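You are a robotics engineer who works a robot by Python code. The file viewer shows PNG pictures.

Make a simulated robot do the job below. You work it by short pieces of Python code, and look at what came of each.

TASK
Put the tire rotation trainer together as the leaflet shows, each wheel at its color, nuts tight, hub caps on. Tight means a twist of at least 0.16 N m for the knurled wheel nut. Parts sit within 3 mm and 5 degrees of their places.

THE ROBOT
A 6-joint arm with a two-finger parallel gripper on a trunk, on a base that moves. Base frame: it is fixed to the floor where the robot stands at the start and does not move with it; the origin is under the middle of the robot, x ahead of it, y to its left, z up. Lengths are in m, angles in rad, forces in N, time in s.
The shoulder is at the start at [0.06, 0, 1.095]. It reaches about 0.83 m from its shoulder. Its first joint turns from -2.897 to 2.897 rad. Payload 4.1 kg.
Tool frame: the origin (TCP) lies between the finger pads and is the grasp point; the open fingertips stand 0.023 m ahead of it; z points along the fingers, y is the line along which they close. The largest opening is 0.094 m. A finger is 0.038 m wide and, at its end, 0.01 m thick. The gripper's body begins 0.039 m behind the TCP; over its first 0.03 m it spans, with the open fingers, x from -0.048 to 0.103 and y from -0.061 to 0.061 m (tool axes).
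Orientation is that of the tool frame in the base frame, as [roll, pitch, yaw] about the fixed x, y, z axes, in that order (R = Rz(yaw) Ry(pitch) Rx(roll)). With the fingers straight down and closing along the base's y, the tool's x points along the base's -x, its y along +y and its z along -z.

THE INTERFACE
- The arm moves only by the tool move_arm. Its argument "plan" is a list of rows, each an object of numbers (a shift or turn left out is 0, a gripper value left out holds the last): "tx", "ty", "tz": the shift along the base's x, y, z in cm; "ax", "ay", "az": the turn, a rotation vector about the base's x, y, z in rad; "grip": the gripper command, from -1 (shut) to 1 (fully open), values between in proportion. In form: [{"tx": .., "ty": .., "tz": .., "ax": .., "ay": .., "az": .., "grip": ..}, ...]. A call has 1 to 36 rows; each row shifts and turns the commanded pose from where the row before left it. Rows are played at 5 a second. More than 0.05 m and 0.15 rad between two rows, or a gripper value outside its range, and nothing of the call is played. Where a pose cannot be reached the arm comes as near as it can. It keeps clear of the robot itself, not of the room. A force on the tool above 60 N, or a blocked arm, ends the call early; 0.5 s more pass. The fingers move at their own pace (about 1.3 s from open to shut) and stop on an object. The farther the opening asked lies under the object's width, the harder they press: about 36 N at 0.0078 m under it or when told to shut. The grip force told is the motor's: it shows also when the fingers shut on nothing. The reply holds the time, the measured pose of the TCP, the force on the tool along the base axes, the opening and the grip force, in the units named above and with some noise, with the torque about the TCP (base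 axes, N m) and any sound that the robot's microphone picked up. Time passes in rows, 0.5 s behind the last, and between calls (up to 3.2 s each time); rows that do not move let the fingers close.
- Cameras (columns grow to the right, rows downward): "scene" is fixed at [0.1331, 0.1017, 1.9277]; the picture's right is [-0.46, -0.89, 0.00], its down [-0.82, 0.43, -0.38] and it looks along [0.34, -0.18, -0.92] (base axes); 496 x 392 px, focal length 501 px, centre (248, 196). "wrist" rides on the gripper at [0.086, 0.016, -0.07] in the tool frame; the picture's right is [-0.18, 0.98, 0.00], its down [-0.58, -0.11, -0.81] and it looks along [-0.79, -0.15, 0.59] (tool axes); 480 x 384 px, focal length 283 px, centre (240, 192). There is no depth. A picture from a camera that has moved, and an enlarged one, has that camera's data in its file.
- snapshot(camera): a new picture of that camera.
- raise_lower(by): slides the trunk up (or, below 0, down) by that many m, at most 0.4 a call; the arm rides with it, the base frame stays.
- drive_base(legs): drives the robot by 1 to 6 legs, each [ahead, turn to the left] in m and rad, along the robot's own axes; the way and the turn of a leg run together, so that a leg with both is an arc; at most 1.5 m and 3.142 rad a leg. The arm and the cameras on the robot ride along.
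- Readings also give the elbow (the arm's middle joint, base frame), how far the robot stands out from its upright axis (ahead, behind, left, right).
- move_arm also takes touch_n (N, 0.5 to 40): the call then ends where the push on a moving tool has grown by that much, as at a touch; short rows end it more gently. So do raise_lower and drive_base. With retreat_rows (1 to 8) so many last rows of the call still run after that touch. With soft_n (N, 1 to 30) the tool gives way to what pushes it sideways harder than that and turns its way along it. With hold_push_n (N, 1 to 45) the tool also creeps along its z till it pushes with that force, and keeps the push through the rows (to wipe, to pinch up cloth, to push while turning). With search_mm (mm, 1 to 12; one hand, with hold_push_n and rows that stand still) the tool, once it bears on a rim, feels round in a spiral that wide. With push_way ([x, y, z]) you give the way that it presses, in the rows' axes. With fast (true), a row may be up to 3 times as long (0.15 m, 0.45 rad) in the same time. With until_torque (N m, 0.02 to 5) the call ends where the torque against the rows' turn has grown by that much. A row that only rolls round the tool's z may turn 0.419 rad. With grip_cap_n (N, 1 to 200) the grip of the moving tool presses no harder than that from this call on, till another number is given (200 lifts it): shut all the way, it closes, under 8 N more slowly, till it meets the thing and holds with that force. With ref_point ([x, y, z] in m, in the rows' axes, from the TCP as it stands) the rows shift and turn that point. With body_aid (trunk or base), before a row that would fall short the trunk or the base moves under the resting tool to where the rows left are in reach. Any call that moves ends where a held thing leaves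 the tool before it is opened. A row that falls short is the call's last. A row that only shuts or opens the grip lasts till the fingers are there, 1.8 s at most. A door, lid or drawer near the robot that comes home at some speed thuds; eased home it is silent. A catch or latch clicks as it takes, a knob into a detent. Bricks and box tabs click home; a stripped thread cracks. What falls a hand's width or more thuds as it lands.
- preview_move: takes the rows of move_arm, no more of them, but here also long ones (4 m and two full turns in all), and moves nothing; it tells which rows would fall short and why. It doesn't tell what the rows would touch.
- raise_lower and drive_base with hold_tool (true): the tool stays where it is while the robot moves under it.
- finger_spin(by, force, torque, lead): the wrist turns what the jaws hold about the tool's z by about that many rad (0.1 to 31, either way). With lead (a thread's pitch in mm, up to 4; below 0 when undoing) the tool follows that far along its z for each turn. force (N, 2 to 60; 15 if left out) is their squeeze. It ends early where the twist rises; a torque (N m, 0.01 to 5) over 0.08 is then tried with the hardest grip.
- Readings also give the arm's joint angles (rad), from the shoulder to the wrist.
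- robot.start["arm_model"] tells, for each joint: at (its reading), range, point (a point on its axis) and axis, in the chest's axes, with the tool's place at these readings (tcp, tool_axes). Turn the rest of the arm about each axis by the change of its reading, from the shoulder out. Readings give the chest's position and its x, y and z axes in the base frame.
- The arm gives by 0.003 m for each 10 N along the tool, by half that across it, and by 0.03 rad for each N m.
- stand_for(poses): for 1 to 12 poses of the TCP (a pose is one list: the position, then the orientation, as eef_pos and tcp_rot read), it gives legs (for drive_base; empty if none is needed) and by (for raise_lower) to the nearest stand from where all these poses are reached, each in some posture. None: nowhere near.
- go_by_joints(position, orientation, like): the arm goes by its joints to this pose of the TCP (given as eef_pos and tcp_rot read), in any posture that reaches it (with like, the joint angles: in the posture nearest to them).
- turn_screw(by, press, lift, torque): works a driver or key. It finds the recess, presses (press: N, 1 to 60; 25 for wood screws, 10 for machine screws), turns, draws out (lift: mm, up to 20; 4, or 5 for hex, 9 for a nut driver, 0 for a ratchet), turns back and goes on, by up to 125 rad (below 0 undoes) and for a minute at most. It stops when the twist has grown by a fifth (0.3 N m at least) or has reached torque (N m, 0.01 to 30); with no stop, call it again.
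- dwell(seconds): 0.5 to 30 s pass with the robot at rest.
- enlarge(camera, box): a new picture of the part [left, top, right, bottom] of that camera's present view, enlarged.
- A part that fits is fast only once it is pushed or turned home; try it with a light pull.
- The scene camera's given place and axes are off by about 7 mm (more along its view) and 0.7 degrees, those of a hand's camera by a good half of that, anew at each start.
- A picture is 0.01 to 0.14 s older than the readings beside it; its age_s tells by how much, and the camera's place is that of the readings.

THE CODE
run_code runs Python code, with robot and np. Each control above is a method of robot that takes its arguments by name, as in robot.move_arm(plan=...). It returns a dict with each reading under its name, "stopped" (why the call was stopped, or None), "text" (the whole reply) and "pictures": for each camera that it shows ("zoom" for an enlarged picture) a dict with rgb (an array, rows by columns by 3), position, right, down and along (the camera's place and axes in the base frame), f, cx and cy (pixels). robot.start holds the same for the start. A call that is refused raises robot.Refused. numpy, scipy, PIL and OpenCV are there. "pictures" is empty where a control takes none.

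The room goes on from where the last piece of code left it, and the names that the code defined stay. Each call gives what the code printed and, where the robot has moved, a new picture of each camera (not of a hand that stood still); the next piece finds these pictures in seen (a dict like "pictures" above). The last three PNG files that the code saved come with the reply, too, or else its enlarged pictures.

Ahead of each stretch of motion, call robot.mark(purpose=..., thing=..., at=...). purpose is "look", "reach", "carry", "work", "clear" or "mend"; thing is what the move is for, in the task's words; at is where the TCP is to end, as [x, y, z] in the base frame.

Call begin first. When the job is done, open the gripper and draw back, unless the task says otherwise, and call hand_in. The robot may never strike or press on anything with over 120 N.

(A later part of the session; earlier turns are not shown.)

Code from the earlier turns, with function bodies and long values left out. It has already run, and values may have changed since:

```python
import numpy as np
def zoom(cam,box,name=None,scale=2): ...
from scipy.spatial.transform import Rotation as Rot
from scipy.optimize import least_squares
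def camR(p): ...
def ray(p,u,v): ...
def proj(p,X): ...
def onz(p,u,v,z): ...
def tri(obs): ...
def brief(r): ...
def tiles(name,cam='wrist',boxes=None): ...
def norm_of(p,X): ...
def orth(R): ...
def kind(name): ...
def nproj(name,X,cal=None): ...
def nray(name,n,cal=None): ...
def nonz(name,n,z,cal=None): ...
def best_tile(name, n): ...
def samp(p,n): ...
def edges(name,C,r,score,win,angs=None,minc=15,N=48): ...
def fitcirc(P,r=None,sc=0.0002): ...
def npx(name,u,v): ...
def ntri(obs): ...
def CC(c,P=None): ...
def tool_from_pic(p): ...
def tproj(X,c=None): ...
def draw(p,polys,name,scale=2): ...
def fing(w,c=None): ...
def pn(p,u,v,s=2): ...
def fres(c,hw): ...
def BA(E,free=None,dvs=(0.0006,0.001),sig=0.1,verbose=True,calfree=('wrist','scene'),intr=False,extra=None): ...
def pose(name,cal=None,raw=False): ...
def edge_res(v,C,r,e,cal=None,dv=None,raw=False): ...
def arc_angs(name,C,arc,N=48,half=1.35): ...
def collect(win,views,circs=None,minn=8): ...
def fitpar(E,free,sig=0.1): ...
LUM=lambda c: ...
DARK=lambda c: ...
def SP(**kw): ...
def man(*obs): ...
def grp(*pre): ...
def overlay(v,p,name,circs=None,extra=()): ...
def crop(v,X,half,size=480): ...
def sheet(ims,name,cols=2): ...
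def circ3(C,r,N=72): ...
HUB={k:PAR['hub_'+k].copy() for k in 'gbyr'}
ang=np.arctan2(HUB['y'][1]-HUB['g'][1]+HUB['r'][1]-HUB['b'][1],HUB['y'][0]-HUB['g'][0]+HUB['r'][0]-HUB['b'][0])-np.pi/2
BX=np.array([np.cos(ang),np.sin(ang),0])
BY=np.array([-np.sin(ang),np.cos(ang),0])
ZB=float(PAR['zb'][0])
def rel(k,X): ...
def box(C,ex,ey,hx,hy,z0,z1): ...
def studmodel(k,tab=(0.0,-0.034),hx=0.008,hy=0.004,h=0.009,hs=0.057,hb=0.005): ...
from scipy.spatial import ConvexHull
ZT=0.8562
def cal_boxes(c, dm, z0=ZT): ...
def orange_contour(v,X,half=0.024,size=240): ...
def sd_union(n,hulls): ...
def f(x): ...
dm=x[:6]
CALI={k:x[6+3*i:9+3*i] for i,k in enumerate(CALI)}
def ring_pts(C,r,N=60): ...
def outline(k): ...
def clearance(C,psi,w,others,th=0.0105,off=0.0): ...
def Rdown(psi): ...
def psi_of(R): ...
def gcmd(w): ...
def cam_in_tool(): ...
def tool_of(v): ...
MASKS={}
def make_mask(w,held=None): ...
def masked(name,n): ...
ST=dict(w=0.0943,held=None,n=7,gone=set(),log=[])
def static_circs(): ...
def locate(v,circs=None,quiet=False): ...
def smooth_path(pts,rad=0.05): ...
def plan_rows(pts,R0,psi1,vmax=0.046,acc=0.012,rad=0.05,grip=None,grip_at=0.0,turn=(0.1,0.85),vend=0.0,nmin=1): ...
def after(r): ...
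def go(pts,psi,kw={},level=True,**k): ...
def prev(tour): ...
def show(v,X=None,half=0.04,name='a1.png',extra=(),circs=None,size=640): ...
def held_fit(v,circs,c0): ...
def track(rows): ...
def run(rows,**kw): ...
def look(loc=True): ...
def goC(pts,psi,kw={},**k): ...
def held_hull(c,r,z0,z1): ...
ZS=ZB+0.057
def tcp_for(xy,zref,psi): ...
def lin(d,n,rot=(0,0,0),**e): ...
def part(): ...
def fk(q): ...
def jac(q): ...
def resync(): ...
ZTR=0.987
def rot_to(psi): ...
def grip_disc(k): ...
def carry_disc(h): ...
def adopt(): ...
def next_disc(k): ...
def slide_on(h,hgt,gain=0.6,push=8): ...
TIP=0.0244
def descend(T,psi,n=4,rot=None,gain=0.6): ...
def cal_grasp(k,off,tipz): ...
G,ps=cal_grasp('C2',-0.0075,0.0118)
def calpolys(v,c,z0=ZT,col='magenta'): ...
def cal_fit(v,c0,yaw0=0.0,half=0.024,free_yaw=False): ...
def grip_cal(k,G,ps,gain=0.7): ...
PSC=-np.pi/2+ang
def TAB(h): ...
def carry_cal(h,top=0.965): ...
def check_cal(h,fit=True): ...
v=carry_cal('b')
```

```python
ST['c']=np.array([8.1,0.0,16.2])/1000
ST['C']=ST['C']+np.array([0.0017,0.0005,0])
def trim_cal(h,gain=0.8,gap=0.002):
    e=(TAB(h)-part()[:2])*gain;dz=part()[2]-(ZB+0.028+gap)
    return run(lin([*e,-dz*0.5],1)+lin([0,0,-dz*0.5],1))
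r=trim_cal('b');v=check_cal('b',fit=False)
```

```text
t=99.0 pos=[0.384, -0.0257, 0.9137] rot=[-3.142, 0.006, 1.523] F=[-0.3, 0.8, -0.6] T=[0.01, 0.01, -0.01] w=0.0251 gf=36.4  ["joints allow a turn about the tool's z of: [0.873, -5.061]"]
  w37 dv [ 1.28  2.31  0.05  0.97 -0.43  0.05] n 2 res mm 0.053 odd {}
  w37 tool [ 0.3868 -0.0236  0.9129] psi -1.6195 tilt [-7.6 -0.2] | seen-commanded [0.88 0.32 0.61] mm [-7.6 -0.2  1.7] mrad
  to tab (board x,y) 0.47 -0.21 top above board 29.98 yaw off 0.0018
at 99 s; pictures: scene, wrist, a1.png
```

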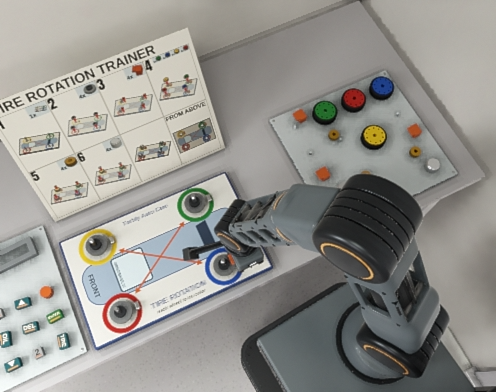

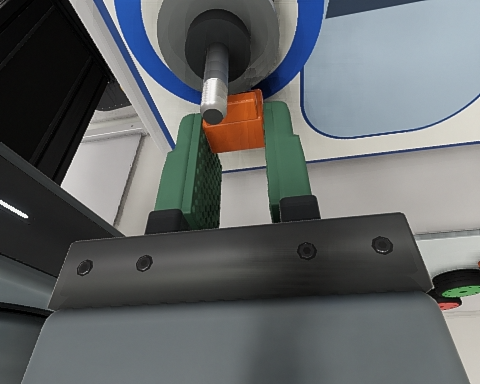

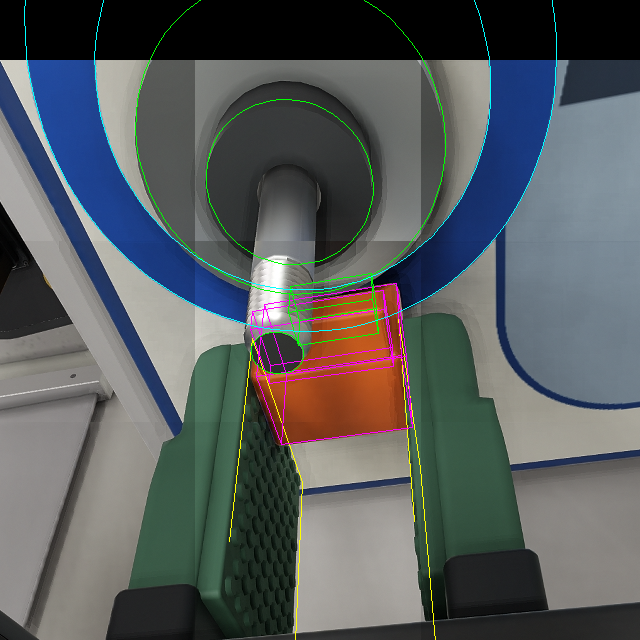

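```python
r=run([{}]*6,hold_push_n=20,search_mm=3)
v=check_cal('b',fit=False);adopt();x=cal_fit(v,ST['c'])
```

```text
t=101.4 pos=[0.386, -0.0258, 0.903] rot=[-3.135, -0.006, 1.527] F=[-2.0, 1.4, 0.3] T=[0.02, 0.05, -0.04] w=0.0251 gf=35.9 | STOP stopped in row 6: it sank and bears again, or is held from two sides; the commanded pose is now the measured one ['mean force: [-0.98, -0.44, 5.06]', "joints allow a turn about the tool's z of: [0.873, -5.061]", 'the tool went since the first touch: [0.0001, -0.0009, -0.001]', 'stopped in row 6: it sank and bears again, or is held from two sides; the commanded pose is now the measured one']
  w38 dv [ 0.46  1.79 -0.49  0.64 -0.1  -0.03] n 2 res mm 0.051 odd {}
  w38 tool [ 0.3869 -0.0247  0.9019] psi -1.6181 tilt [10.   4.4] | seen-commanded [  0.94  -0.7  -10.33] mm [10.   4.4  3.1] mrad
  to tab (board x,y) 0.49 -0.96 top above board 19.19 yaw off 0.0031
  caliper in hand (mm) [ 5.45  0.06 18.73] yaw,pitch [ 0.  -2.6] n 80 res 0.00068 start [ 8.1  0.  16.2]
at 101 s; pictures: scene, wrist, a1.png
```

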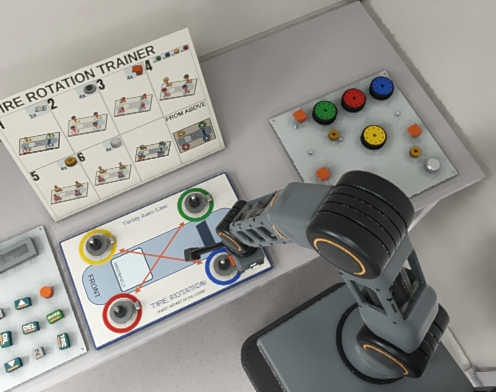

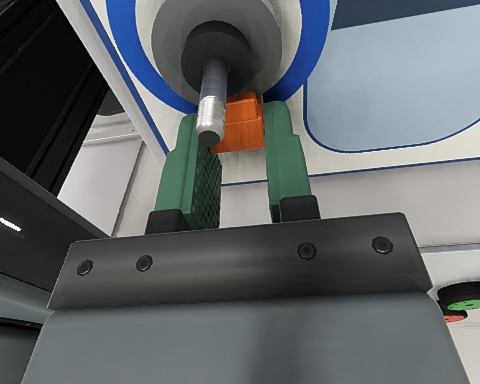

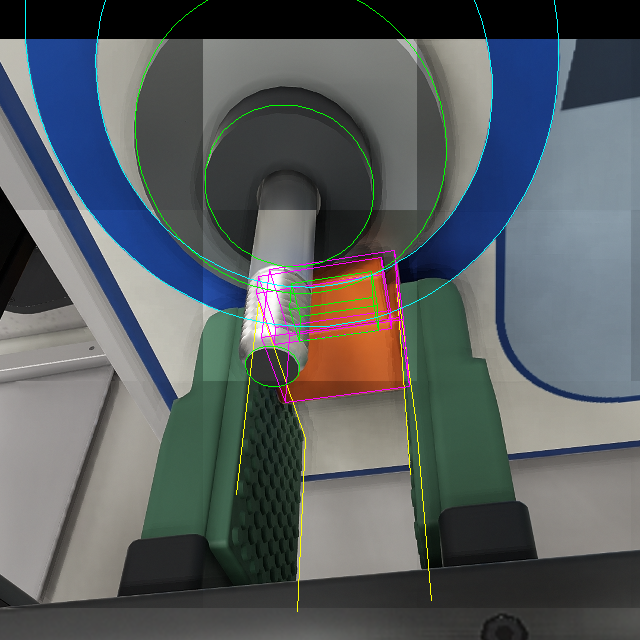

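```python
robot.mark(purpose='work',thing='brake caliper (light pull)',at=list(ST['C']+[0,0,0.002]))
z0=ST['p'][2]
r=run(lin([0,0,0.0024],3)+[{}]*3,touch_n=5)
v=look();print('rose',(ST['p'][2]-z0)*1000)
ims=[draw(crop(vv,np.r_[TAB('b'),ZB+0.018],0.03),[],None,1) for vv in ('w38',v)];sheet(ims,'a1.png')
```

```text
t=102.8 pos=[0.3836, -0.0255, 0.9044] rot=[-3.136, -0.006, 1.524] F=[-2.7, 0.6, -1.1] T=[0.01, 0.08, 0.03] w=0.0251 gf=36.0  ['mean force: [-1.79, 0.9, 0.11]', "joints allow a turn about the tool's z of: [0.873, -5.061]"]
  w39 dv [ 1.15  1.91 -0.56  0.71 -0.34  0.04] n 2 res mm 0.053 odd {}
  w39 tool [ 0.3871 -0.0245  0.9033] psi -1.6178 tilt [9.  5.6] | seen-commanded [ 0.14  0.14 -1.06] mm [-1.   1.2  0.4] mrad
rose 1.3393798657015399
at 103 s; pictures: scene, wrist, a1.png
```

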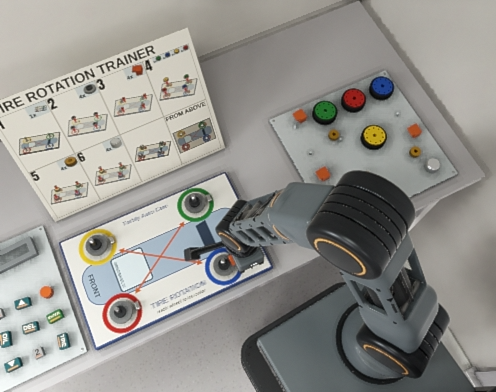

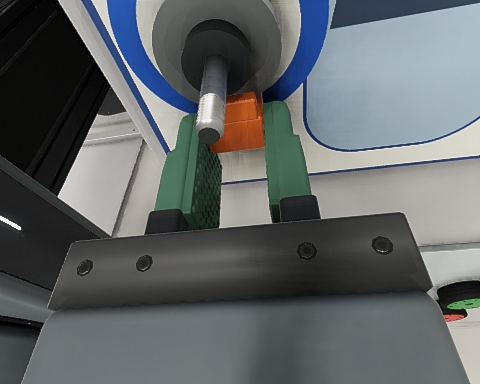

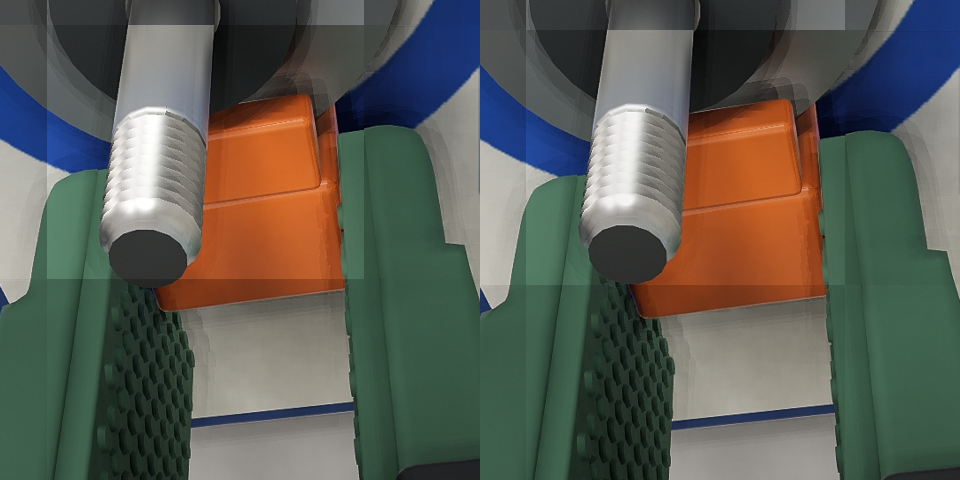

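```python
robot.mark(purpose='work',thing='brake caliper (press home)',at=list(tcp_for(TAB('b'),ZB+0.020,PSC)))
r=run([{}]*8,hold_push_n=35)
v=look();print('top by tool',(part()[2]-ZB)*1000)
pc_=[crop(vv,tool_of(vv)[0]+tool_of(vv)[1]@ST['c'],0.022) for vv in ('w35','w37','w38',v)]
sheet([draw(c,[],None,1) for c in pc_],'a1.png')
```

```text
t=104.6 pos=[0.3839, -0.0253, 0.9022] rot=[-3.141, -0.018, 1.526] F=[-5.7, -2.1, 34.5] T=[0.21, 0.12, 0.04] w=0.0251 gf=36.0  ['mean force: [-5.66, -1.1, 28.54]', "joints allow a turn about the tool's z of: [0.873, -5.061]", 'heard: snap']
  w40 dv [ 0.46  1.6  -0.68  0.61 -0.2  -0.02] n 2 res mm 0.046 odd {}
  w40 tool [ 0.3866 -0.0246  0.9018] psi -1.6179 tilt [18.4  1.8] | seen-commanded [-0.29  0.11 -2.55] mm [ 8.5 -2.6  0.2] mrad
top by tool 19.10318892025331
at 105 s; pictures: scene, wrist, a1.png
```

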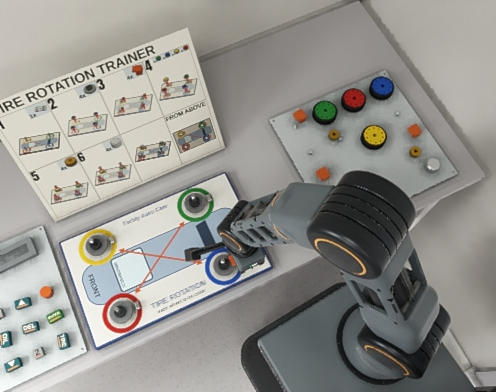

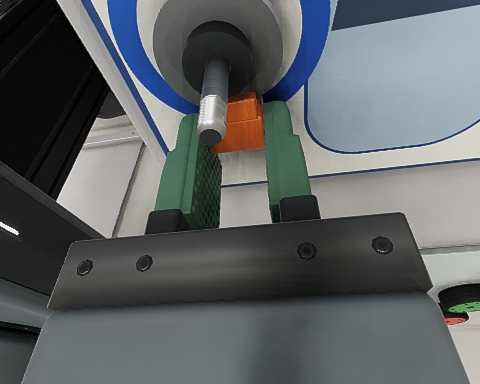

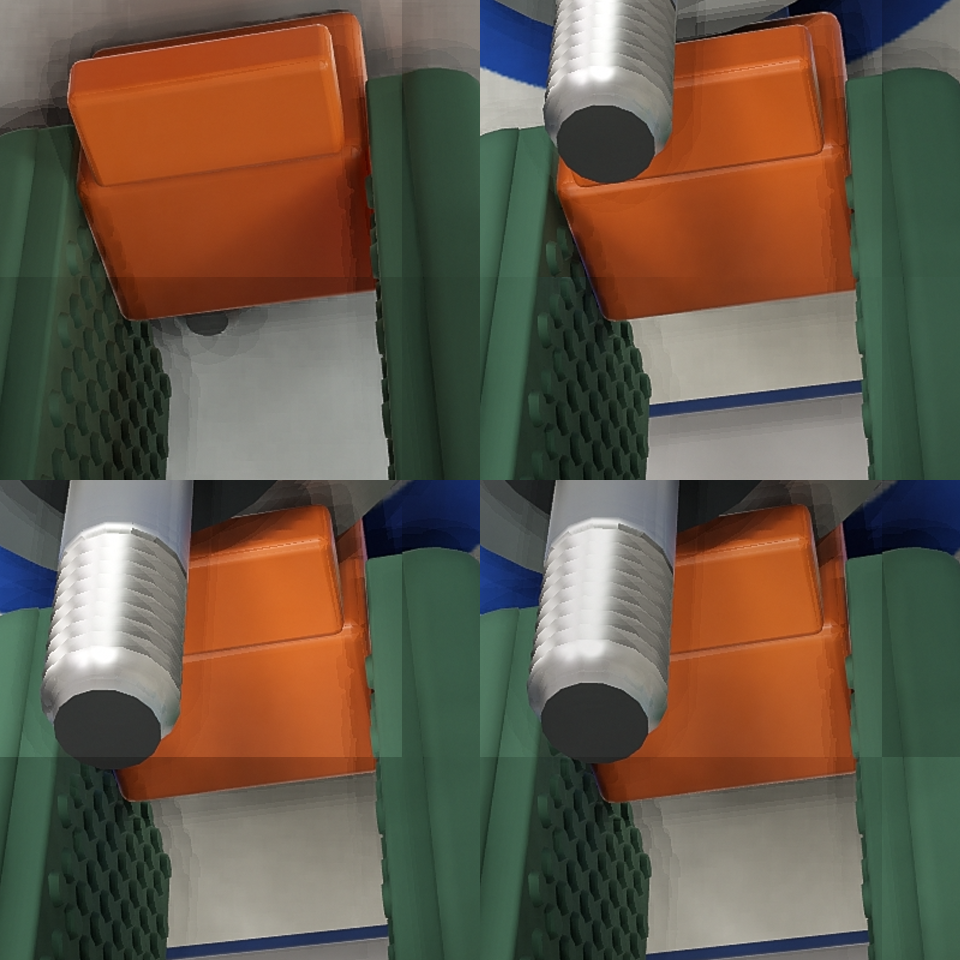

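```python
r=robot.dwell(seconds=0.5);after(r)
Fz=r['ft_force'][2];z0=ST['p'][2]
robot.mark(purpose='work',thing='brake caliper (light pull)',at=list(ST['p']+[0,0,0.001]))
r=run(lin([0,0,max(Fz,0)*0.0003+0.0015],4)+[{}]*3)
v=look();print('rose',(ST['p'][2]-z0)*1000)
show(v,np.r_[TAB('b'),ZB+0.018],0.04,size=400)
```

```text
t=105.1 pos=[0.384, -0.0253, 0.9022] rot=[-3.141, -0.018, 1.528] F=[-5.8, -2.2, 33.8] T=[0.23, 0.17, 0.08] w=0.0251 gf=35.8  ['mean force: [-5.98, -1.93, 34.29]']
t=106.6 pos=[0.384, -0.0251, 0.9023] rot=[-3.141, -0.012, 1.529] F=[-3.0, 0.9, -3.8] T=[0.19, -0.12, 0.14] w=0.0251 gf=36.0  ['mean force: [-3.13, 0.96, -4.26]', "joints allow a turn about the tool's z of: [0.873, -5.061]"]
  w41 dv [ 1.07  1.69  1.63  0.35 -0.17  0.05] n 2 res mm 0.045 odd {}
  w41 tool [ 0.3864 -0.0245  0.9018] psi -1.6166 tilt [14.4 -1. ] | seen-commanded [ -0.48   0.19 -14.2 ] mm [ 4.5 -5.4  1.5] mrad
rose -0.00804985596747354
at 107 s; pictures: scene, wrist, a1.png
```

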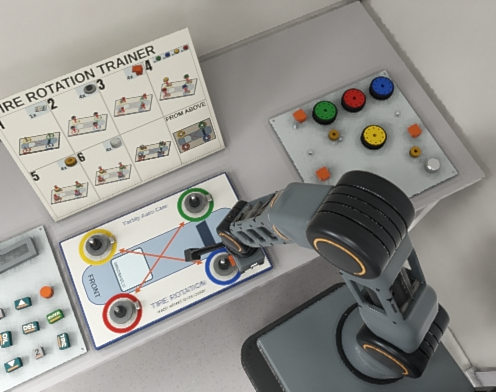

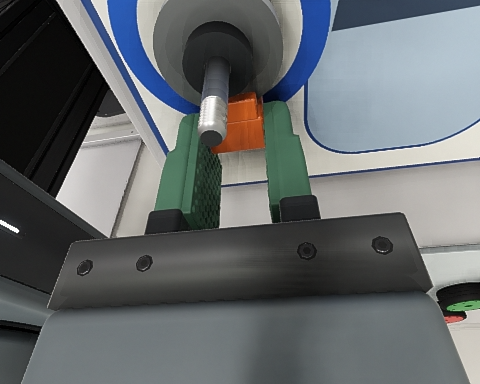

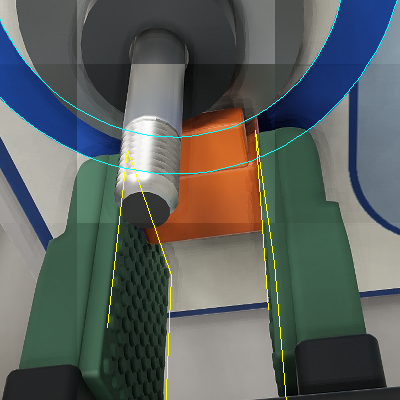

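```python
robot.mark(purpose='clear',thing='brake caliper',at=list(ST['p']+[0,0,0.008]))
r=run([dict(grip=gcmd(0.032))]);ST['held']=None
v=look();adopt()
T=np.r_[HUB['b']+0.002*BY[:2],ZB+0.013+TIP+0.004]
robot.mark(purpose='work',thing='brake disc (press home)',at=list(T-[0,0,0.004]))
r=goC([[*ST['C'][:2],T[2]+0.004],T+[0,0,0.003]],PSC,rad=0.004,acc=0.008,turn=(0,0.6))
v=look()
d=np.r_[ST['p'][:2]-HUB['b'],0];print(d@BX,d@BY)
show(v,np.r_[HUB['b'],ZB+0.018],0.05,size=500)
```

```text
t=107.8 pos=[0.384, -0.025, 0.9025] rot=[3.141, -0.012, 1.529] F=[-0.4, -0.1, -0.1] T=[0.0, 0.0, 0.03] w=0.0319 gf=0.0  ['mean force: [-0.31, -0.25, -0.49]', "joints allow a turn about the tool's z of: [0.873, -5.061]"]
  w42 dv [ 1.09  1.76  1.69  0.44 -0.1   0.05] n 2 res mm 0.059 odd {}
  w42 tool [ 0.3865 -0.0243  0.9019] psi -1.6158 tilt [15.3 -2.3] | seen-commanded [ -0.4    0.4  -14.04] mm [ 5.3 -6.7  2.3] mrad
t=109.2 pos=[0.3853, 0.0189, 0.912] rot=[-3.135, 0.008, 1.519] F=[-0.3, 0.2, -0.2] T=[0.02, -0.02, 0.01] w=0.0319 gf=0.1  ["joints allow a turn about the tool's z of: [0.698, -5.236]"]
  w43 dv [ 1.35  0.39 -0.79  0.37 -0.29  0.27] n 2 res mm 0.059 odd {}
  w43 tool [0.3886 0.0199 0.911 ] psi -1.6229 tilt [-4.5  8.7] | seen-commanded [ 0.04 -0.1  -0.06] mm [-4.5  8.7 -1.7] mrad
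4.25196820728718e-05 0.0018984210565477016
at 109 s; pictures: scene, wrist, a1.png
```

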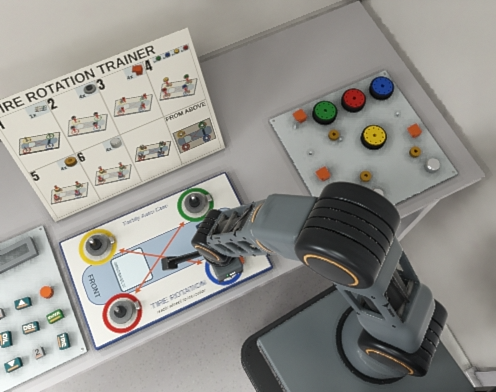

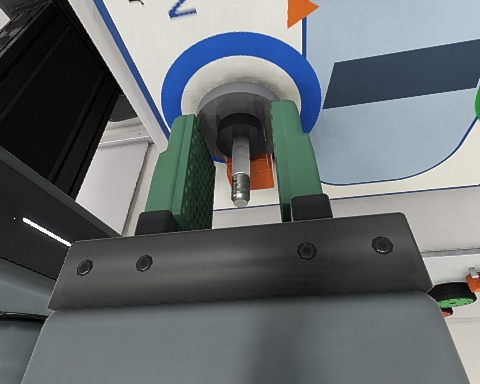

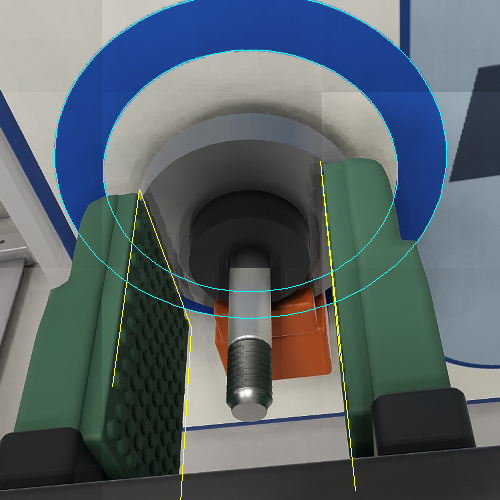

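```python
r=run([{}]*8,hold_push_n=36)
v=look();print('fingertips above board',(ST['p'][2]-TIP-ZB)*1000)
show(v,np.r_[HUB['b'],ZB+0.018],0.05,size=400)
```

```text
t=111.1 pos=[0.387, 0.0195, 0.9036] rot=[3.141, 0.001, 1.521] F=[-3.4, -0.4, 38.0] T=[-0.04, 0.06, -0.03] w=0.032 gf=0.4  ['mean force: [-2.3, -0.44, 25.68]', "joints allow a turn about the tool's z of: [0.698, -5.236]"]
  w44 dv [ 1.76  0.55 -0.34  0.54 -0.34  0.35] n 2 res mm 0.053 odd {}
  w44 tool [0.3878 0.0199 0.9045] psi -1.6242 tilt [0.1 0.9] | seen-commanded [-0.72 -0.1  -6.58] mm [ 0.1  0.9 -3. ] mrad
fingertips above board 13.424685077419674
at 111 s; pictures: scene, wrist, a1.png
```

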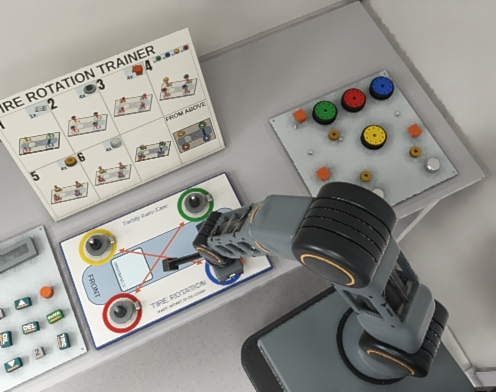

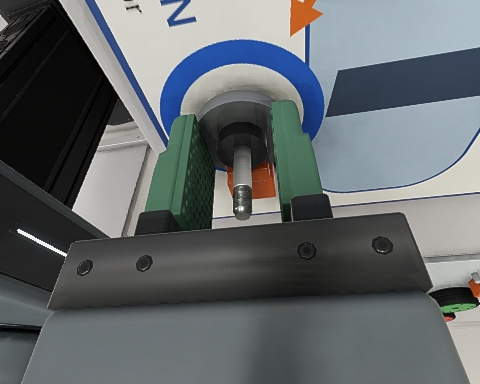

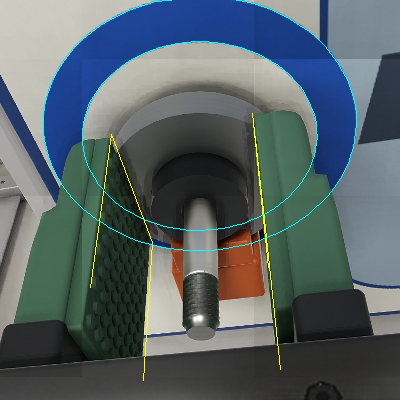

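```python
adopt();ST['C'][2]-=0.0114
def reach_cal(k,off,tipz,top=0.975):
    G,ps=cal_grasp(k,off,tipz)
    robot.mark(purpose='reach',thing='brake caliper',at=list(G))
    r=goC([[*ST['C'][:2],top],[*G[:2],top-0.008],[*G[:2],0.915]],ps,rad=[0.025,0.045])
    v=look()
    x=cal_fit(v,ST['R'].T@(np.r_[CALI[k][:2],ZT+dm[2]]-ST['p']))
    show(v,np.r_[CALI[k][:2],0.868],0.05,extra=calpolys(v,CALI[k]),size=480)
    return G,ps
G,ps=reach_cal('C3',-0.0065,0.010)
```

```text
t=114.4 pos=[0.4728, -0.2921, 0.9158] rot=[-3.136, 0.003, 1.534] F=[-0.7, -0.2, 0.3] T=[0.0, 0.01, 0.02] w=0.0319 gf=0.1  ["joints allow a turn about the tool's z of: [1.571, -4.189]"]
  w45 dv [-0.14  0.93  0.32  1.23 -0.55  2.02] n 6 res mm 0.039 odd {}
  w45 tool [ 0.4741 -0.2918  0.9146] psi -1.6074 tilt [-0.5  4.6] | seen-commanded [ 0.68 -1.92 -0.36] mm [-0.5  4.7 -2.3] mrad
  caliper in hand (mm) [ 8.51 -0.97 37.87] yaw,pitch [0.8 5.5] n 125 res 7e-05 start [ 8.42 -0.59 38.59]
at 114 s; pictures: scene, wrist, a1.png
```

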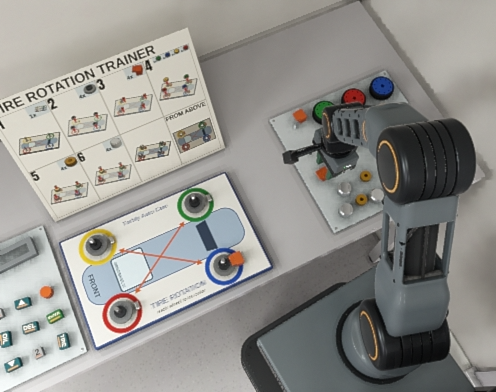

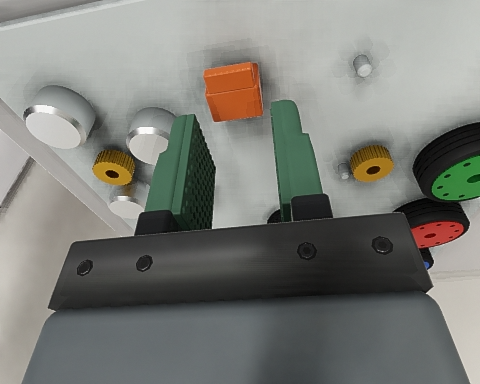

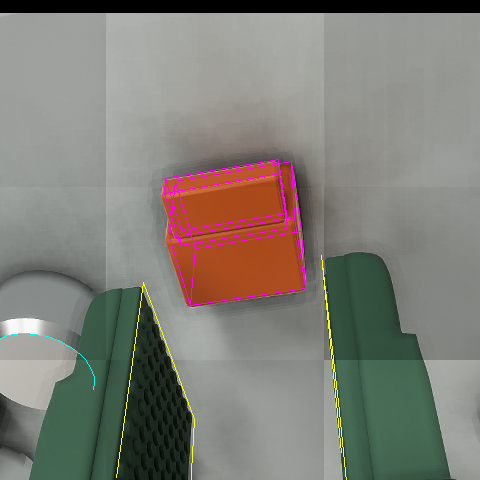

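```python
G,ps=cal_grasp('C3',-0.0075,0.010)
grip_cal('C3',G,ps,gain=0.6)
c_grip=ST['c'].copy()
def carry_cal(h,top=0.965):
    T=tcp_for(TAB(h),ZB+0.020+0.008+0.008,PSC)
    robot.mark(purpose='carry',thing='brake caliper',at=list(tcp_for(TAB(h),ZB+0.020,PSC)))
    r=goC([[*ST['C'][:2],top],[*T[:2],top+0.005],T],PSC,rad=[0.06,0.04],turn=(0.12,0.8))
    return check_cal(h,fit=False)
v=carry_cal('g',0.955)
```

```text
t=115.6 pos=[0.4692, -0.2919, 0.8899] rot=[-3.136, 0.003, 1.534] F=[0.5, -0.1, 0.8] T=[-0.01, -0.01, -0.01] w=0.0319 gf=0.2  ["joints allow a turn about the tool's z of: [1.571, -4.189]"]
  w46 dv [ 0.5   0.73 -0.91  2.53  0.35  1.28] n 4 res mm 0.03 odd {'wf_g': 0.37}
  w46 tool [ 0.4711 -0.2911  0.8896] psi -1.6074 tilt [-1.6  4.8] | seen-commanded [-1.86 -1.45 -1.22] mm [-1.6  4.8 -2.2] mrad
  caliper in hand (mm) [ 7.05  1.53 14.03] yaw,pitch [ 3.4 -0.3] n 83 res 3e-05 start [ 7.9   2.3  13.53]
  off [-0.45  1.53 -0.53]
t=116.3 pos=[0.4691, -0.2918, 0.8901] rot=[-3.137, 0.003, 1.534] F=[0.3, -0.1, 0.6] T=[-0.04, 0.0, 0.01] w=0.0245 gf=35.7  ['mean force: [-0.25, -0.11, 0.35]', "joints allow a turn about the tool's z of: [1.571, -4.189]"]
  w47 dv [ 0.46  0.72 -0.77  2.94  0.25  0.99] n 5 res mm 0.029 odd {'wf_g': 0.26}
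  w47 tool [ 0.471  -0.2911  0.8899] psi -1.6077 tilt [-1.2  4.4] | seen-commanded [-2.   -1.42 -0.92] mm [-1.2  4.4 -2.6] mrad
  caliper in hand (mm) [ 7.17 -0.14 14.12] yaw,pitch [-2.7 -1.4] n 56 res 2e-05 start [ 7.05 -0.2  14.03]
t=119.1 pos=[0.5414, -0.0337, 0.9144] rot=[-3.14, 0.004, 1.526] F=[-0.1, 0.6, 0.6] T=[0.01, 0.01, 0.02] w=0.0245 gf=36.0  ["joints allow a turn about the tool's z of: [1.047, -4.887]"]
  w48 dv [ 0.52  0.4  -0.49  0.39 -0.12  0.04] n 2 res mm 0.053 odd {}
  w48 tool [ 0.5424 -0.0326  0.9137] psi -1.6199 tilt [-3.6  1.3] | seen-commanded [-0.07 -2.09 -3.02] mm [-3.6  1.3  1.3] mrad
  to tab (board x,y) 0.01 -2.14 top above board 32.96 yaw off 0.0013
at 119 s; pictures: scene, wrist, a1.png
```

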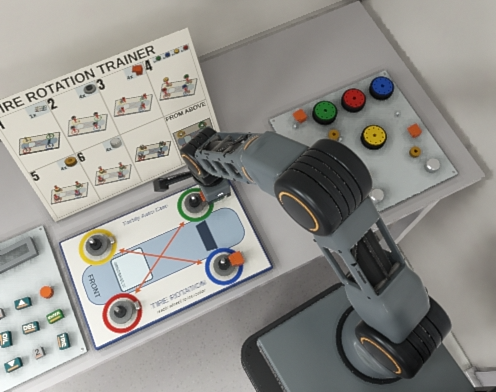

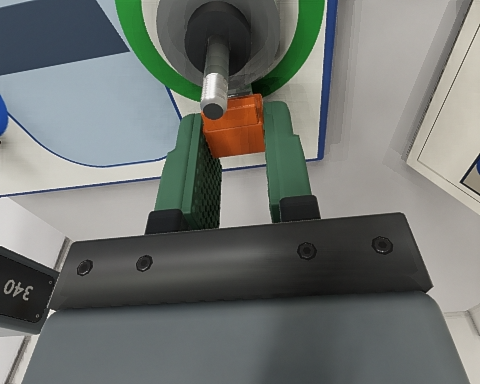

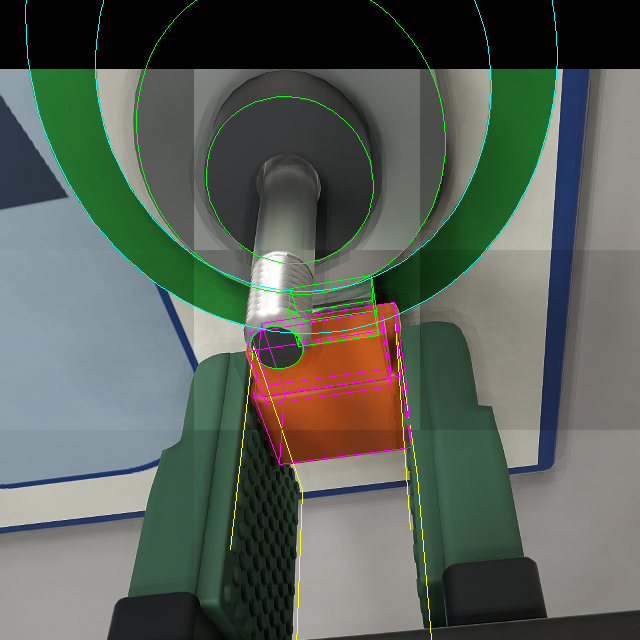

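```python
CB=np.array([0.75,0,-0.55])/1000
ST['c']=ST['c']+CB
def rebias(a=0.5): ST['C']=ST['C']+a*(ST['p']-ST['C'])
rebias(0.6)
r=trim_cal('g',gain=0.7);v=check_cal('g',fit=False)
if np.abs(part()[:2]-TAB('g')).max()<0.0013:
    robot.mark(purpose='work',thing='brake caliper (press home)',at=list(tcp_for(TAB('g'),ZB+0.020,PSC)))
    r=run([{}]*6,hold_push_n=36,search_mm=3);v=check_cal('g',fit=False);adopt()
```

```text
t=119.7 pos=[0.5402, -0.0312, 0.9117] rot=[-3.14, 0.004, 1.526] F=[-0.6, 0.2, -0.2] T=[0.0, -0.05, 0.01] w=0.0245 gf=35.4  ["joints allow a turn about the tool's z of: [1.047, -4.887]"]
  w49 dv [ 1.13  1.72 -0.03  0.68 -0.44  0.05] n 2 res mm 0.058 odd {}
  w49 tool [ 0.5435 -0.0303  0.9108] psi -1.6178 tilt [-4.8  1.7] | seen-commanded [ 0.99  0.49 -0.64] mm [-4.8  1.7  3.4] mrad
  to tab (board x,y) 0.93 0.95 top above board 30.56 yaw off 0.0034
t=122.9 pos=[0.54, -0.0318, 0.9] rot=[3.139, 0.002, 1.527] F=[-4.4, -1.4, 4.0] T=[-0.04, -0.04, 0.01] w=0.0245 gf=35.9 | STOP stopped in row 6: it sank and bears again, or is held from two sides; the commanded pose is now the measured one ['mean force: [-1.05, -1.17, 9.34]', "joints allow a turn about the tool's z of: [1.047, -4.887]", 'the tool went since the first touch: [-0.0009, -0.0009, -0.0069]', 'heard: snap', 'stopped in row 6: it sank and bears again, or is held from two sides; the commanded pose is now the measured one']
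  w50 dv [ 0.58  1.46  0.05  0.4  -0.27  0.  ] n 2 res mm 0.059 odd {}
  w50 tool [ 0.5426 -0.031   0.9001] psi -1.6159 tilt [-4.2 -1.3] | seen-commanded [  0.11  -0.27 -11.36] mm [-4.2 -1.3  5.3] mrad
  to tab (board x,y) 0.12 0.15 top above board 19.84 yaw off 0.0053
at 123 s; pictures: scene, wrist, a1.png
```

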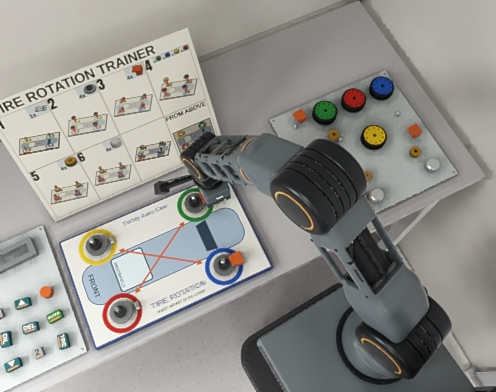

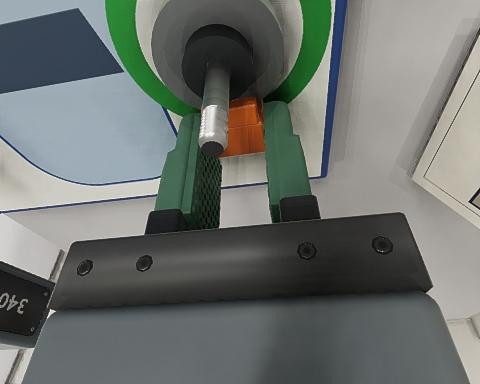

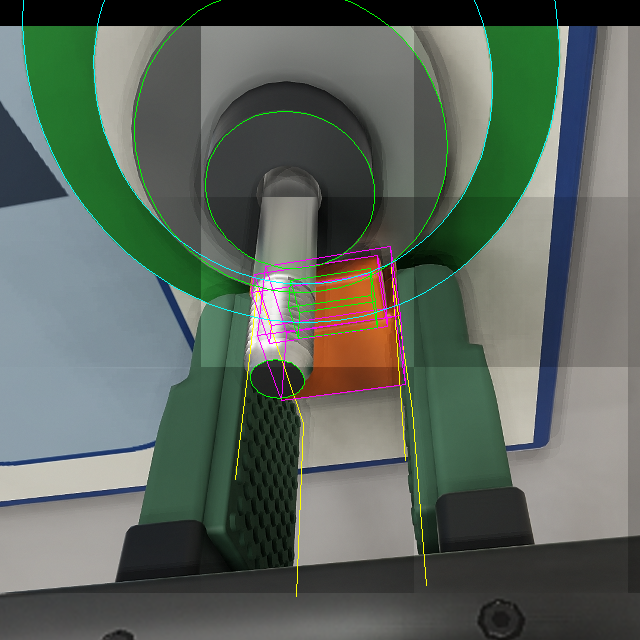

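```python
def pull_check(thing,extra=0.0017):
    Fz=ST['r']['ft_force'][2];z0=ST['r']['eef_pos'][2]
    robot.mark(purpose='work',thing=thing+' (light pull)',at=list(ST['p']+[0,0,0.001]))
    r=run(lin([0,0,max(Fz,0)*0.0003+extra],2)+[{}]*3)
    mf=r.get('mean force');print('  pull',mf,'rose',round((r['eef_pos'][2]-z0)*1000,1));return mf[2]
def release(thing,w):
    robot.mark(purpose='clear',thing=thing,at=list(ST['p']+[0,0,0.05]))
    r=run([dict(grip=gcmd(w))]);ST['held']=None;v=look();adopt()
f=pull_check('brake caliper')
if f<-2:
    release('brake caliper',0.034)
    G,ps=reach_cal('C4',-0.0075,0.010,top=0.965)
```

```text
t=124.0 pos=[0.54, -0.0318, 0.9] rot=[3.139, 0.004, 1.527] F=[-2.6, -0.9, -3.4] T=[-0.02, -0.05, 0.0] w=0.0245 gf=36.1  ['mean force: [-2.79, -1.61, -3.99]', "joints allow a turn about the tool's z of: [1.047, -4.887]"]
  pull [-2.79, -1.61, -3.99] rose 0.0
t=125.2 pos=[0.54, -0.0317, 0.9] rot=[3.137, 0.002, 1.527] F=[0.1, -0.6, -0.6] T=[0.01, 0.01, 0.0] w=0.0337 gf=0.0  ['mean force: [-0.29, -0.29, 0.09]', "joints allow a turn about the tool's z of: [1.047, -4.887]"]
  w51 dv [ 0.6   1.46 -0.01  0.41 -0.21  0.01] n 2 res mm 0.057 odd {}
  w51 tool [ 0.5426 -0.0308  0.9001] psi -1.6161 tilt [-4.1 -2.7] | seen-commanded [ 0.    0.21 -2.9 ] mm [ 0.1 -1.4 -0.2] mrad
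t=129.1 pos=[0.4653, -0.5429, 0.9171] rot=[-3.139, -0.002, 1.501] F=[-0.2, 0.6, 0.8] T=[-0.03, 0.02, -0.01] w=0.0337 gf=0.0  ["joints allow a turn about the tool's z of: [2.094, -3.84]"]
  w52 dv [ 1.5   0.17 -0.76  0.36  0.51  1.61] n 2 res mm 0.053 odd {'ct_4': 0.29}
  w52 tool [ 0.4676 -0.5428  0.9152] psi -1.6423 tilt [3.2 4.6] | seen-commanded [ 0.28 -1.66  0.17] mm [ 3.2  4.6 -1.4] mrad
  caliper in hand (mm) [ 9.12 -0.79 39.3 ] yaw,pitch [6.  4.6] n 124 res 6e-05 start [ 9.02 -0.21 39.15]
at 129 s; pictures: scene, wrist, a1.png
```

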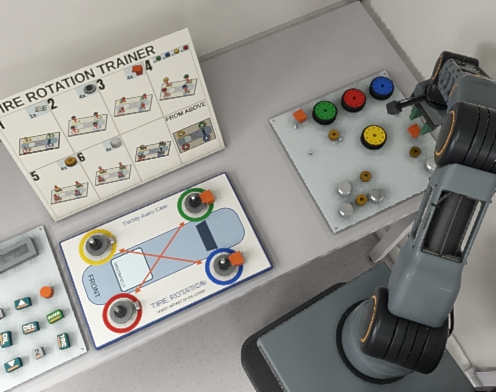

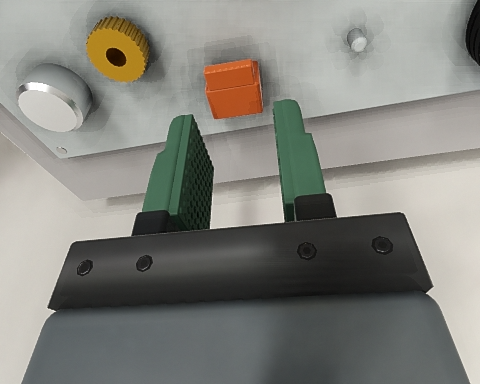

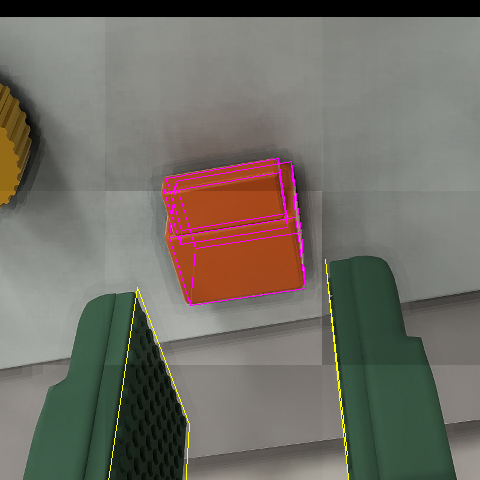

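```python
grip_cal('C4',G,ps,gain=0.6);ST['c']=ST['c']+CB
rebias(0.5)
v=carry_cal('r',0.977)
```

```text
t=130.4 pos=[0.4657, -0.5413, 0.8919] rot=[-3.139, 0.0, 1.501] F=[-0.6, -0.4, 0.7] T=[0.03, -0.02, -0.01] w=0.0337 gf=0.0  ["joints allow a turn about the tool's z of: [2.094, -3.84]"]
  w53 dv [ 0.2   0.47 -0.69  0.41  1.02  1.15] n 2 res mm 0.065 odd {}
  w53 tool [ 0.4672 -0.542   0.8907] psi -1.6430 tilt [1.8 3.7] | seen-commanded [ 0.05 -1.84  0.24] mm [ 1.8  3.7 -2.1] mrad
  caliper in hand (mm) [ 7.79 -0.36 15.37] yaw,pitch [ 0.6 -3.3] n 104 res 6e-05 start [ 8.33  0.1  14.71]
  off [ 0.29 -0.36  0.82]
t=131.1 pos=[0.4661, -0.5418, 0.8924] rot=[-3.139, -0.002, 1.501] F=[-0.2, 0.4, 1.3] T=[0.02, 0.0, 0.0] w=0.0248 gf=36.4  ['mean force: [-0.14, -0.06, 0.65]', "joints allow a turn about the tool's z of: [2.094, -3.84]"]
  w54 dv [ 1.09 -0.08 -1.18  0.36  0.76  1.36] n 2 res mm 0.072 odd {}
  w54 tool [ 0.4675 -0.5417  0.8916] psi -1.6428 tilt [1.7 3.7] | seen-commanded [ 0.35 -1.6   1.06] mm [ 1.7  3.7 -1.9] mrad
  caliper in hand (mm) [ 7.52 -0.29 16.21] yaw,pitch [-4.3 -3.4] n 60 res 3e-05 start [ 7.79 -0.2  15.37]
t=136.1 pos=[0.3951, 0.2057, 0.9187] rot=[-3.137, 0.002, 1.516] F=[0.1, 1.3, 0.2] T=[0.01, 0.03, 0.0] w=0.0248 gf=35.7  ["joints allow a turn about the tool's z of: [0.349, -5.411]"]
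  w55 dv [ 0.25  1.47  0.51  0.74 -0.19  0.44] n 4 res mm 0.042 odd {}
  w55 tool [0.3967 0.2066 0.9191] psi -1.6256 tilt [0.6 3.5] | seen-commanded [-1.51  0.31  0.82] mm [ 0.6  3.5 -4.3] mrad
  to tab (board x,y) -1.55 0.24 top above board 36.83 yaw off -0.0043
at 136 s; pictures: scene, wrist, a1.png
```

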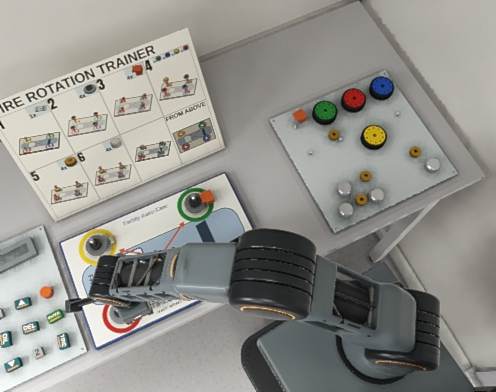

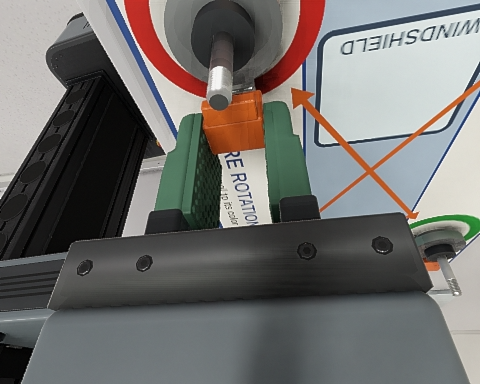

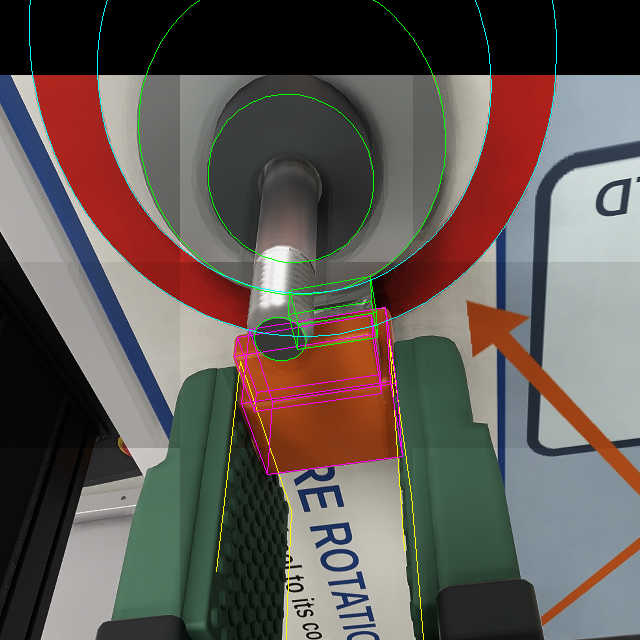

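```python
def seat_cal(h):
    r=trim_cal(h,gain=0.6);v=check_cal(h,fit=False)
    assert np.abs(part()[:2]-TAB(h)).max()<0.0016
    robot.mark(purpose='work',thing='brake caliper (press home)',at=list(tcp_for(TAB(h),ZB+0.020,PSC)))
    r=run([{}]*6,hold_push_n=36,search_mm=3);v=check_cal(h,fit=False);adopt()
    if 'snap' in r['text']: return pull_check('brake caliper')
f=seat_cal('r')
```

```text
t=137.0 pos=[0.3964, 0.2064, 0.9117] rot=[-3.137, 0.002, 1.518] F=[0.2, 0.3, -0.6] T=[0.04, 0.03, -0.03] w=0.0248 gf=36.1  ["joints allow a turn about the tool's z of: [0.349, -5.411]"]
  w56 dv [0.66 0.94 0.15 1.28 0.39 0.68] n 3 res mm 0.036 odd {}
  w56 tool [0.3984 0.2074 0.9121] psi -1.6254 tilt [-0.4  4.5] | seen-commanded [-0.78  1.29  0.59] mm [-0.4  4.5 -4.2] mrad
  to tab (board x,y) 0.04 1.1 top above board 29.76 yaw off -0.0042
t=139.7 pos=[0.3967, 0.2052, 0.9024] rot=[3.139, -0.008, 1.52] F=[-0.4, -3.5, 4.0] T=[-0.04, -0.01, -0.02] w=0.0248 gf=36.2 | STOP stopped in row 6: it sank and bears again, or is held from two sides; the commanded pose is now the measured one ['mean force: [-0.55, -1.86, 9.18]', "joints allow a turn about the tool's z of: [0.349, -5.411]", 'the tool went since the first touch: [-0.0004, -0.0011, -0.0067]', 'heard: snap', 'stopped in row 6: it sank and bears again, or is held from two sides; the commanded pose is now the measured one']
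  w57 dv [ 0.57  1.94 -0.3   0.71 -0.14 -0.02] n 2 res mm 0.049 odd {}
  w57 tool [0.398  0.2063 0.9021] psi -1.6267 tilt [ 6.1 -0.2] | seen-commanded [-1.15  0.16 -9.4 ] mm [ 6.1 -0.2 -5.4] mrad
  to tab (board x,y) -0.19 0.06 top above board 19.82 yaw off -0.0055
t=140.8 pos=[0.3967, 0.2053, 0.9024] rot=[-3.14, -0.005, 1.518] F=[0.5, -3.0, -4.5] T=[-0.05, 0.02, 0.0] w=0.0248 gf=35.7  ['mean force: [-0.67, -2.65, -4.31]', "joints allow a turn about the tool's z of: [0.349, -5.411]"]
  pull [-0.67, -2.65, -4.31] rose 0.0
at 141 s; pictures: scene, wrist, a1.png
```

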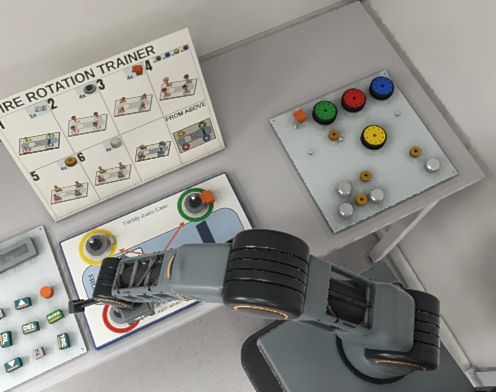

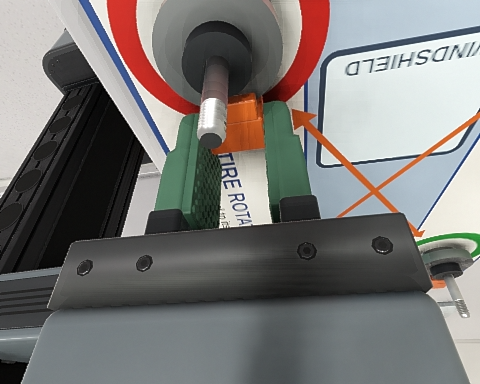

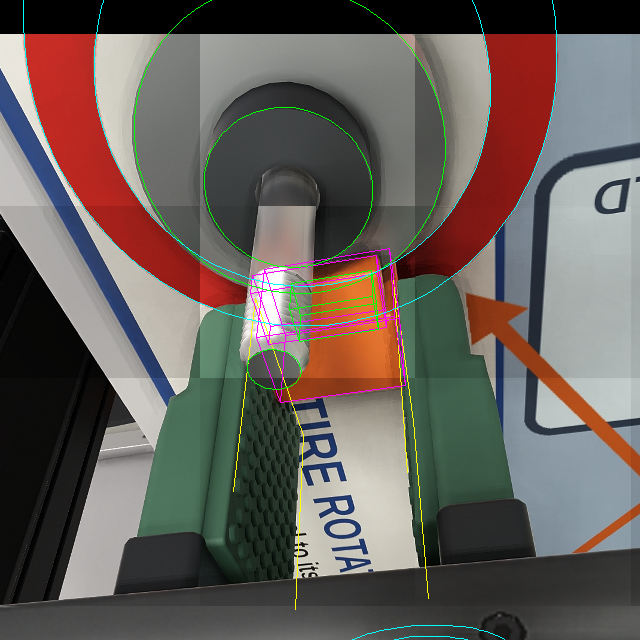

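```python
release('brake caliper',0.033)
G,ps=reach_cal('C1',-0.0015,0.0143,top=0.978)
```

```text
t=142.0 pos=[0.3967, 0.2055, 0.9024] rot=[3.14, -0.007, 1.518] F=[1.3, 0.0, -0.8] T=[0.0, 0.03, -0.02] w=0.0325 gf=0.0  ['mean force: [-0.2, -0.56, -0.17]', "joints allow a turn about the tool's z of: [0.349, -5.411]"]
  w58 dv [ 0.59  1.89 -0.36  0.75 -0.14 -0.02] n 2 res mm 0.059 odd {}
  w58 tool [0.398  0.2065 0.9021] psi -1.6265 tilt [ 6.4 -0.8] | seen-commanded [-0.02  0.27 -2.89] mm [ 0.3 -0.6  0.2] mrad
t=146.1 pos=[0.6316, -0.3173, 0.9165] rot=[-3.139, -0.001, 1.585] F=[0.0, -0.2, 0.4] T=[0.03, 0.01, -0.03] w=0.0325 gf=0.0  ["joints allow a turn about the tool's z of: [1.745, -4.189]"]
  w59 dv [0.9  0.95 0.28 1.3  1.26 1.01] n 2 res mm 0.036 odd {}
  w59 tool [ 0.6335 -0.3167  0.916 ] psi -1.5567 tilt [4.1 5.5] | seen-commanded [ 2.42 -1.23  1.  ] mm [4.1 5.5 1.1] mrad
  caliper in hand (mm) [ 2.68 -2.48 39.63] yaw,pitch [9.3 1.3] n 144 res 5e-05 start [ 2.6  -2.19 39.98]
at 146 s; pictures: scene, wrist, a1.png
```

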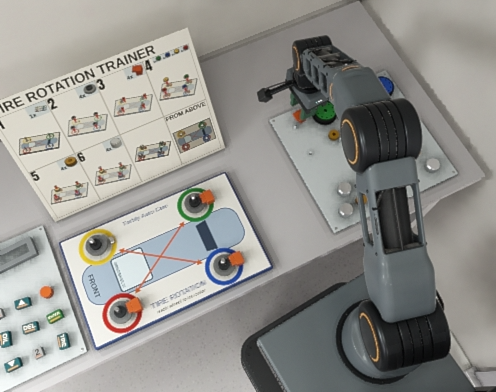

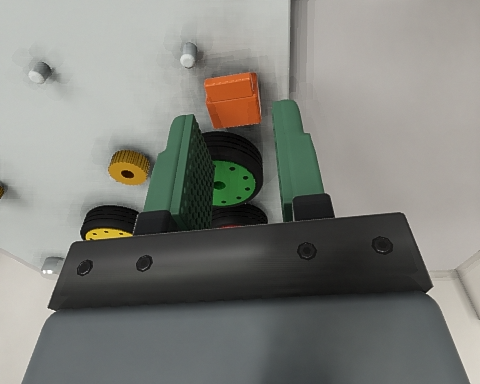

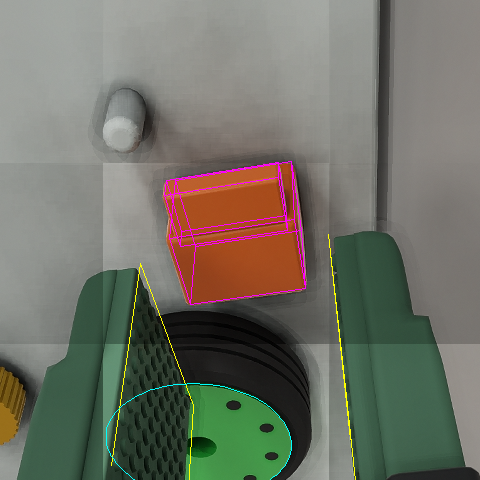

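```python
r=run(descend(G,ps,gain=0.7));v=look()
c0=ST['R'].T@(np.r_[CALI['C1'][:2],ZT+dm[2]]-ST['p']);x=cal_fit(v,c0);cc=x[:3]+CB
print('caliper at',(cc*1000).round(2),'fingertips above its foot',(cc[2]+dm[2]-TIP)*1000)
show(v,np.r_[CALI['C1'][:2],0.868],0.035,extra=ST['hpolys'],size=480)
```

```text
t=147.2 pos=[0.6294, -0.3139, 0.8973] rot=[-3.137, -0.001, 1.585] F=[0.9, 0.8, -0.3] T=[0.0, 0.01, 0.0] w=0.0325 gf=0.0  ["joints allow a turn about the tool's z of: [1.571, -4.189]"]
  w60 dv [-0.42  0.27 -0.48  0.34  0.06 -0.16] n 1 res mm 0.082 odd {}
  w60 tool [ 0.6316 -0.3147  0.8963] psi -1.5562 tilt [3.6 4.2] | seen-commanded [ 2.24 -0.11  2.08] mm [3.6 4.2 1.6] mrad
  caliper in hand (mm) [-0.33 -0.64 20.71] yaw,pitch [-0.8 -4.7] n 107 res 9e-05 start [ 0.69 -0.46 20.23]
caliper at [ 0.42 -0.64 20.16] fingertips above its foot 15.60422788835063
at 147 s; pictures: scene, wrist, a1.png
```

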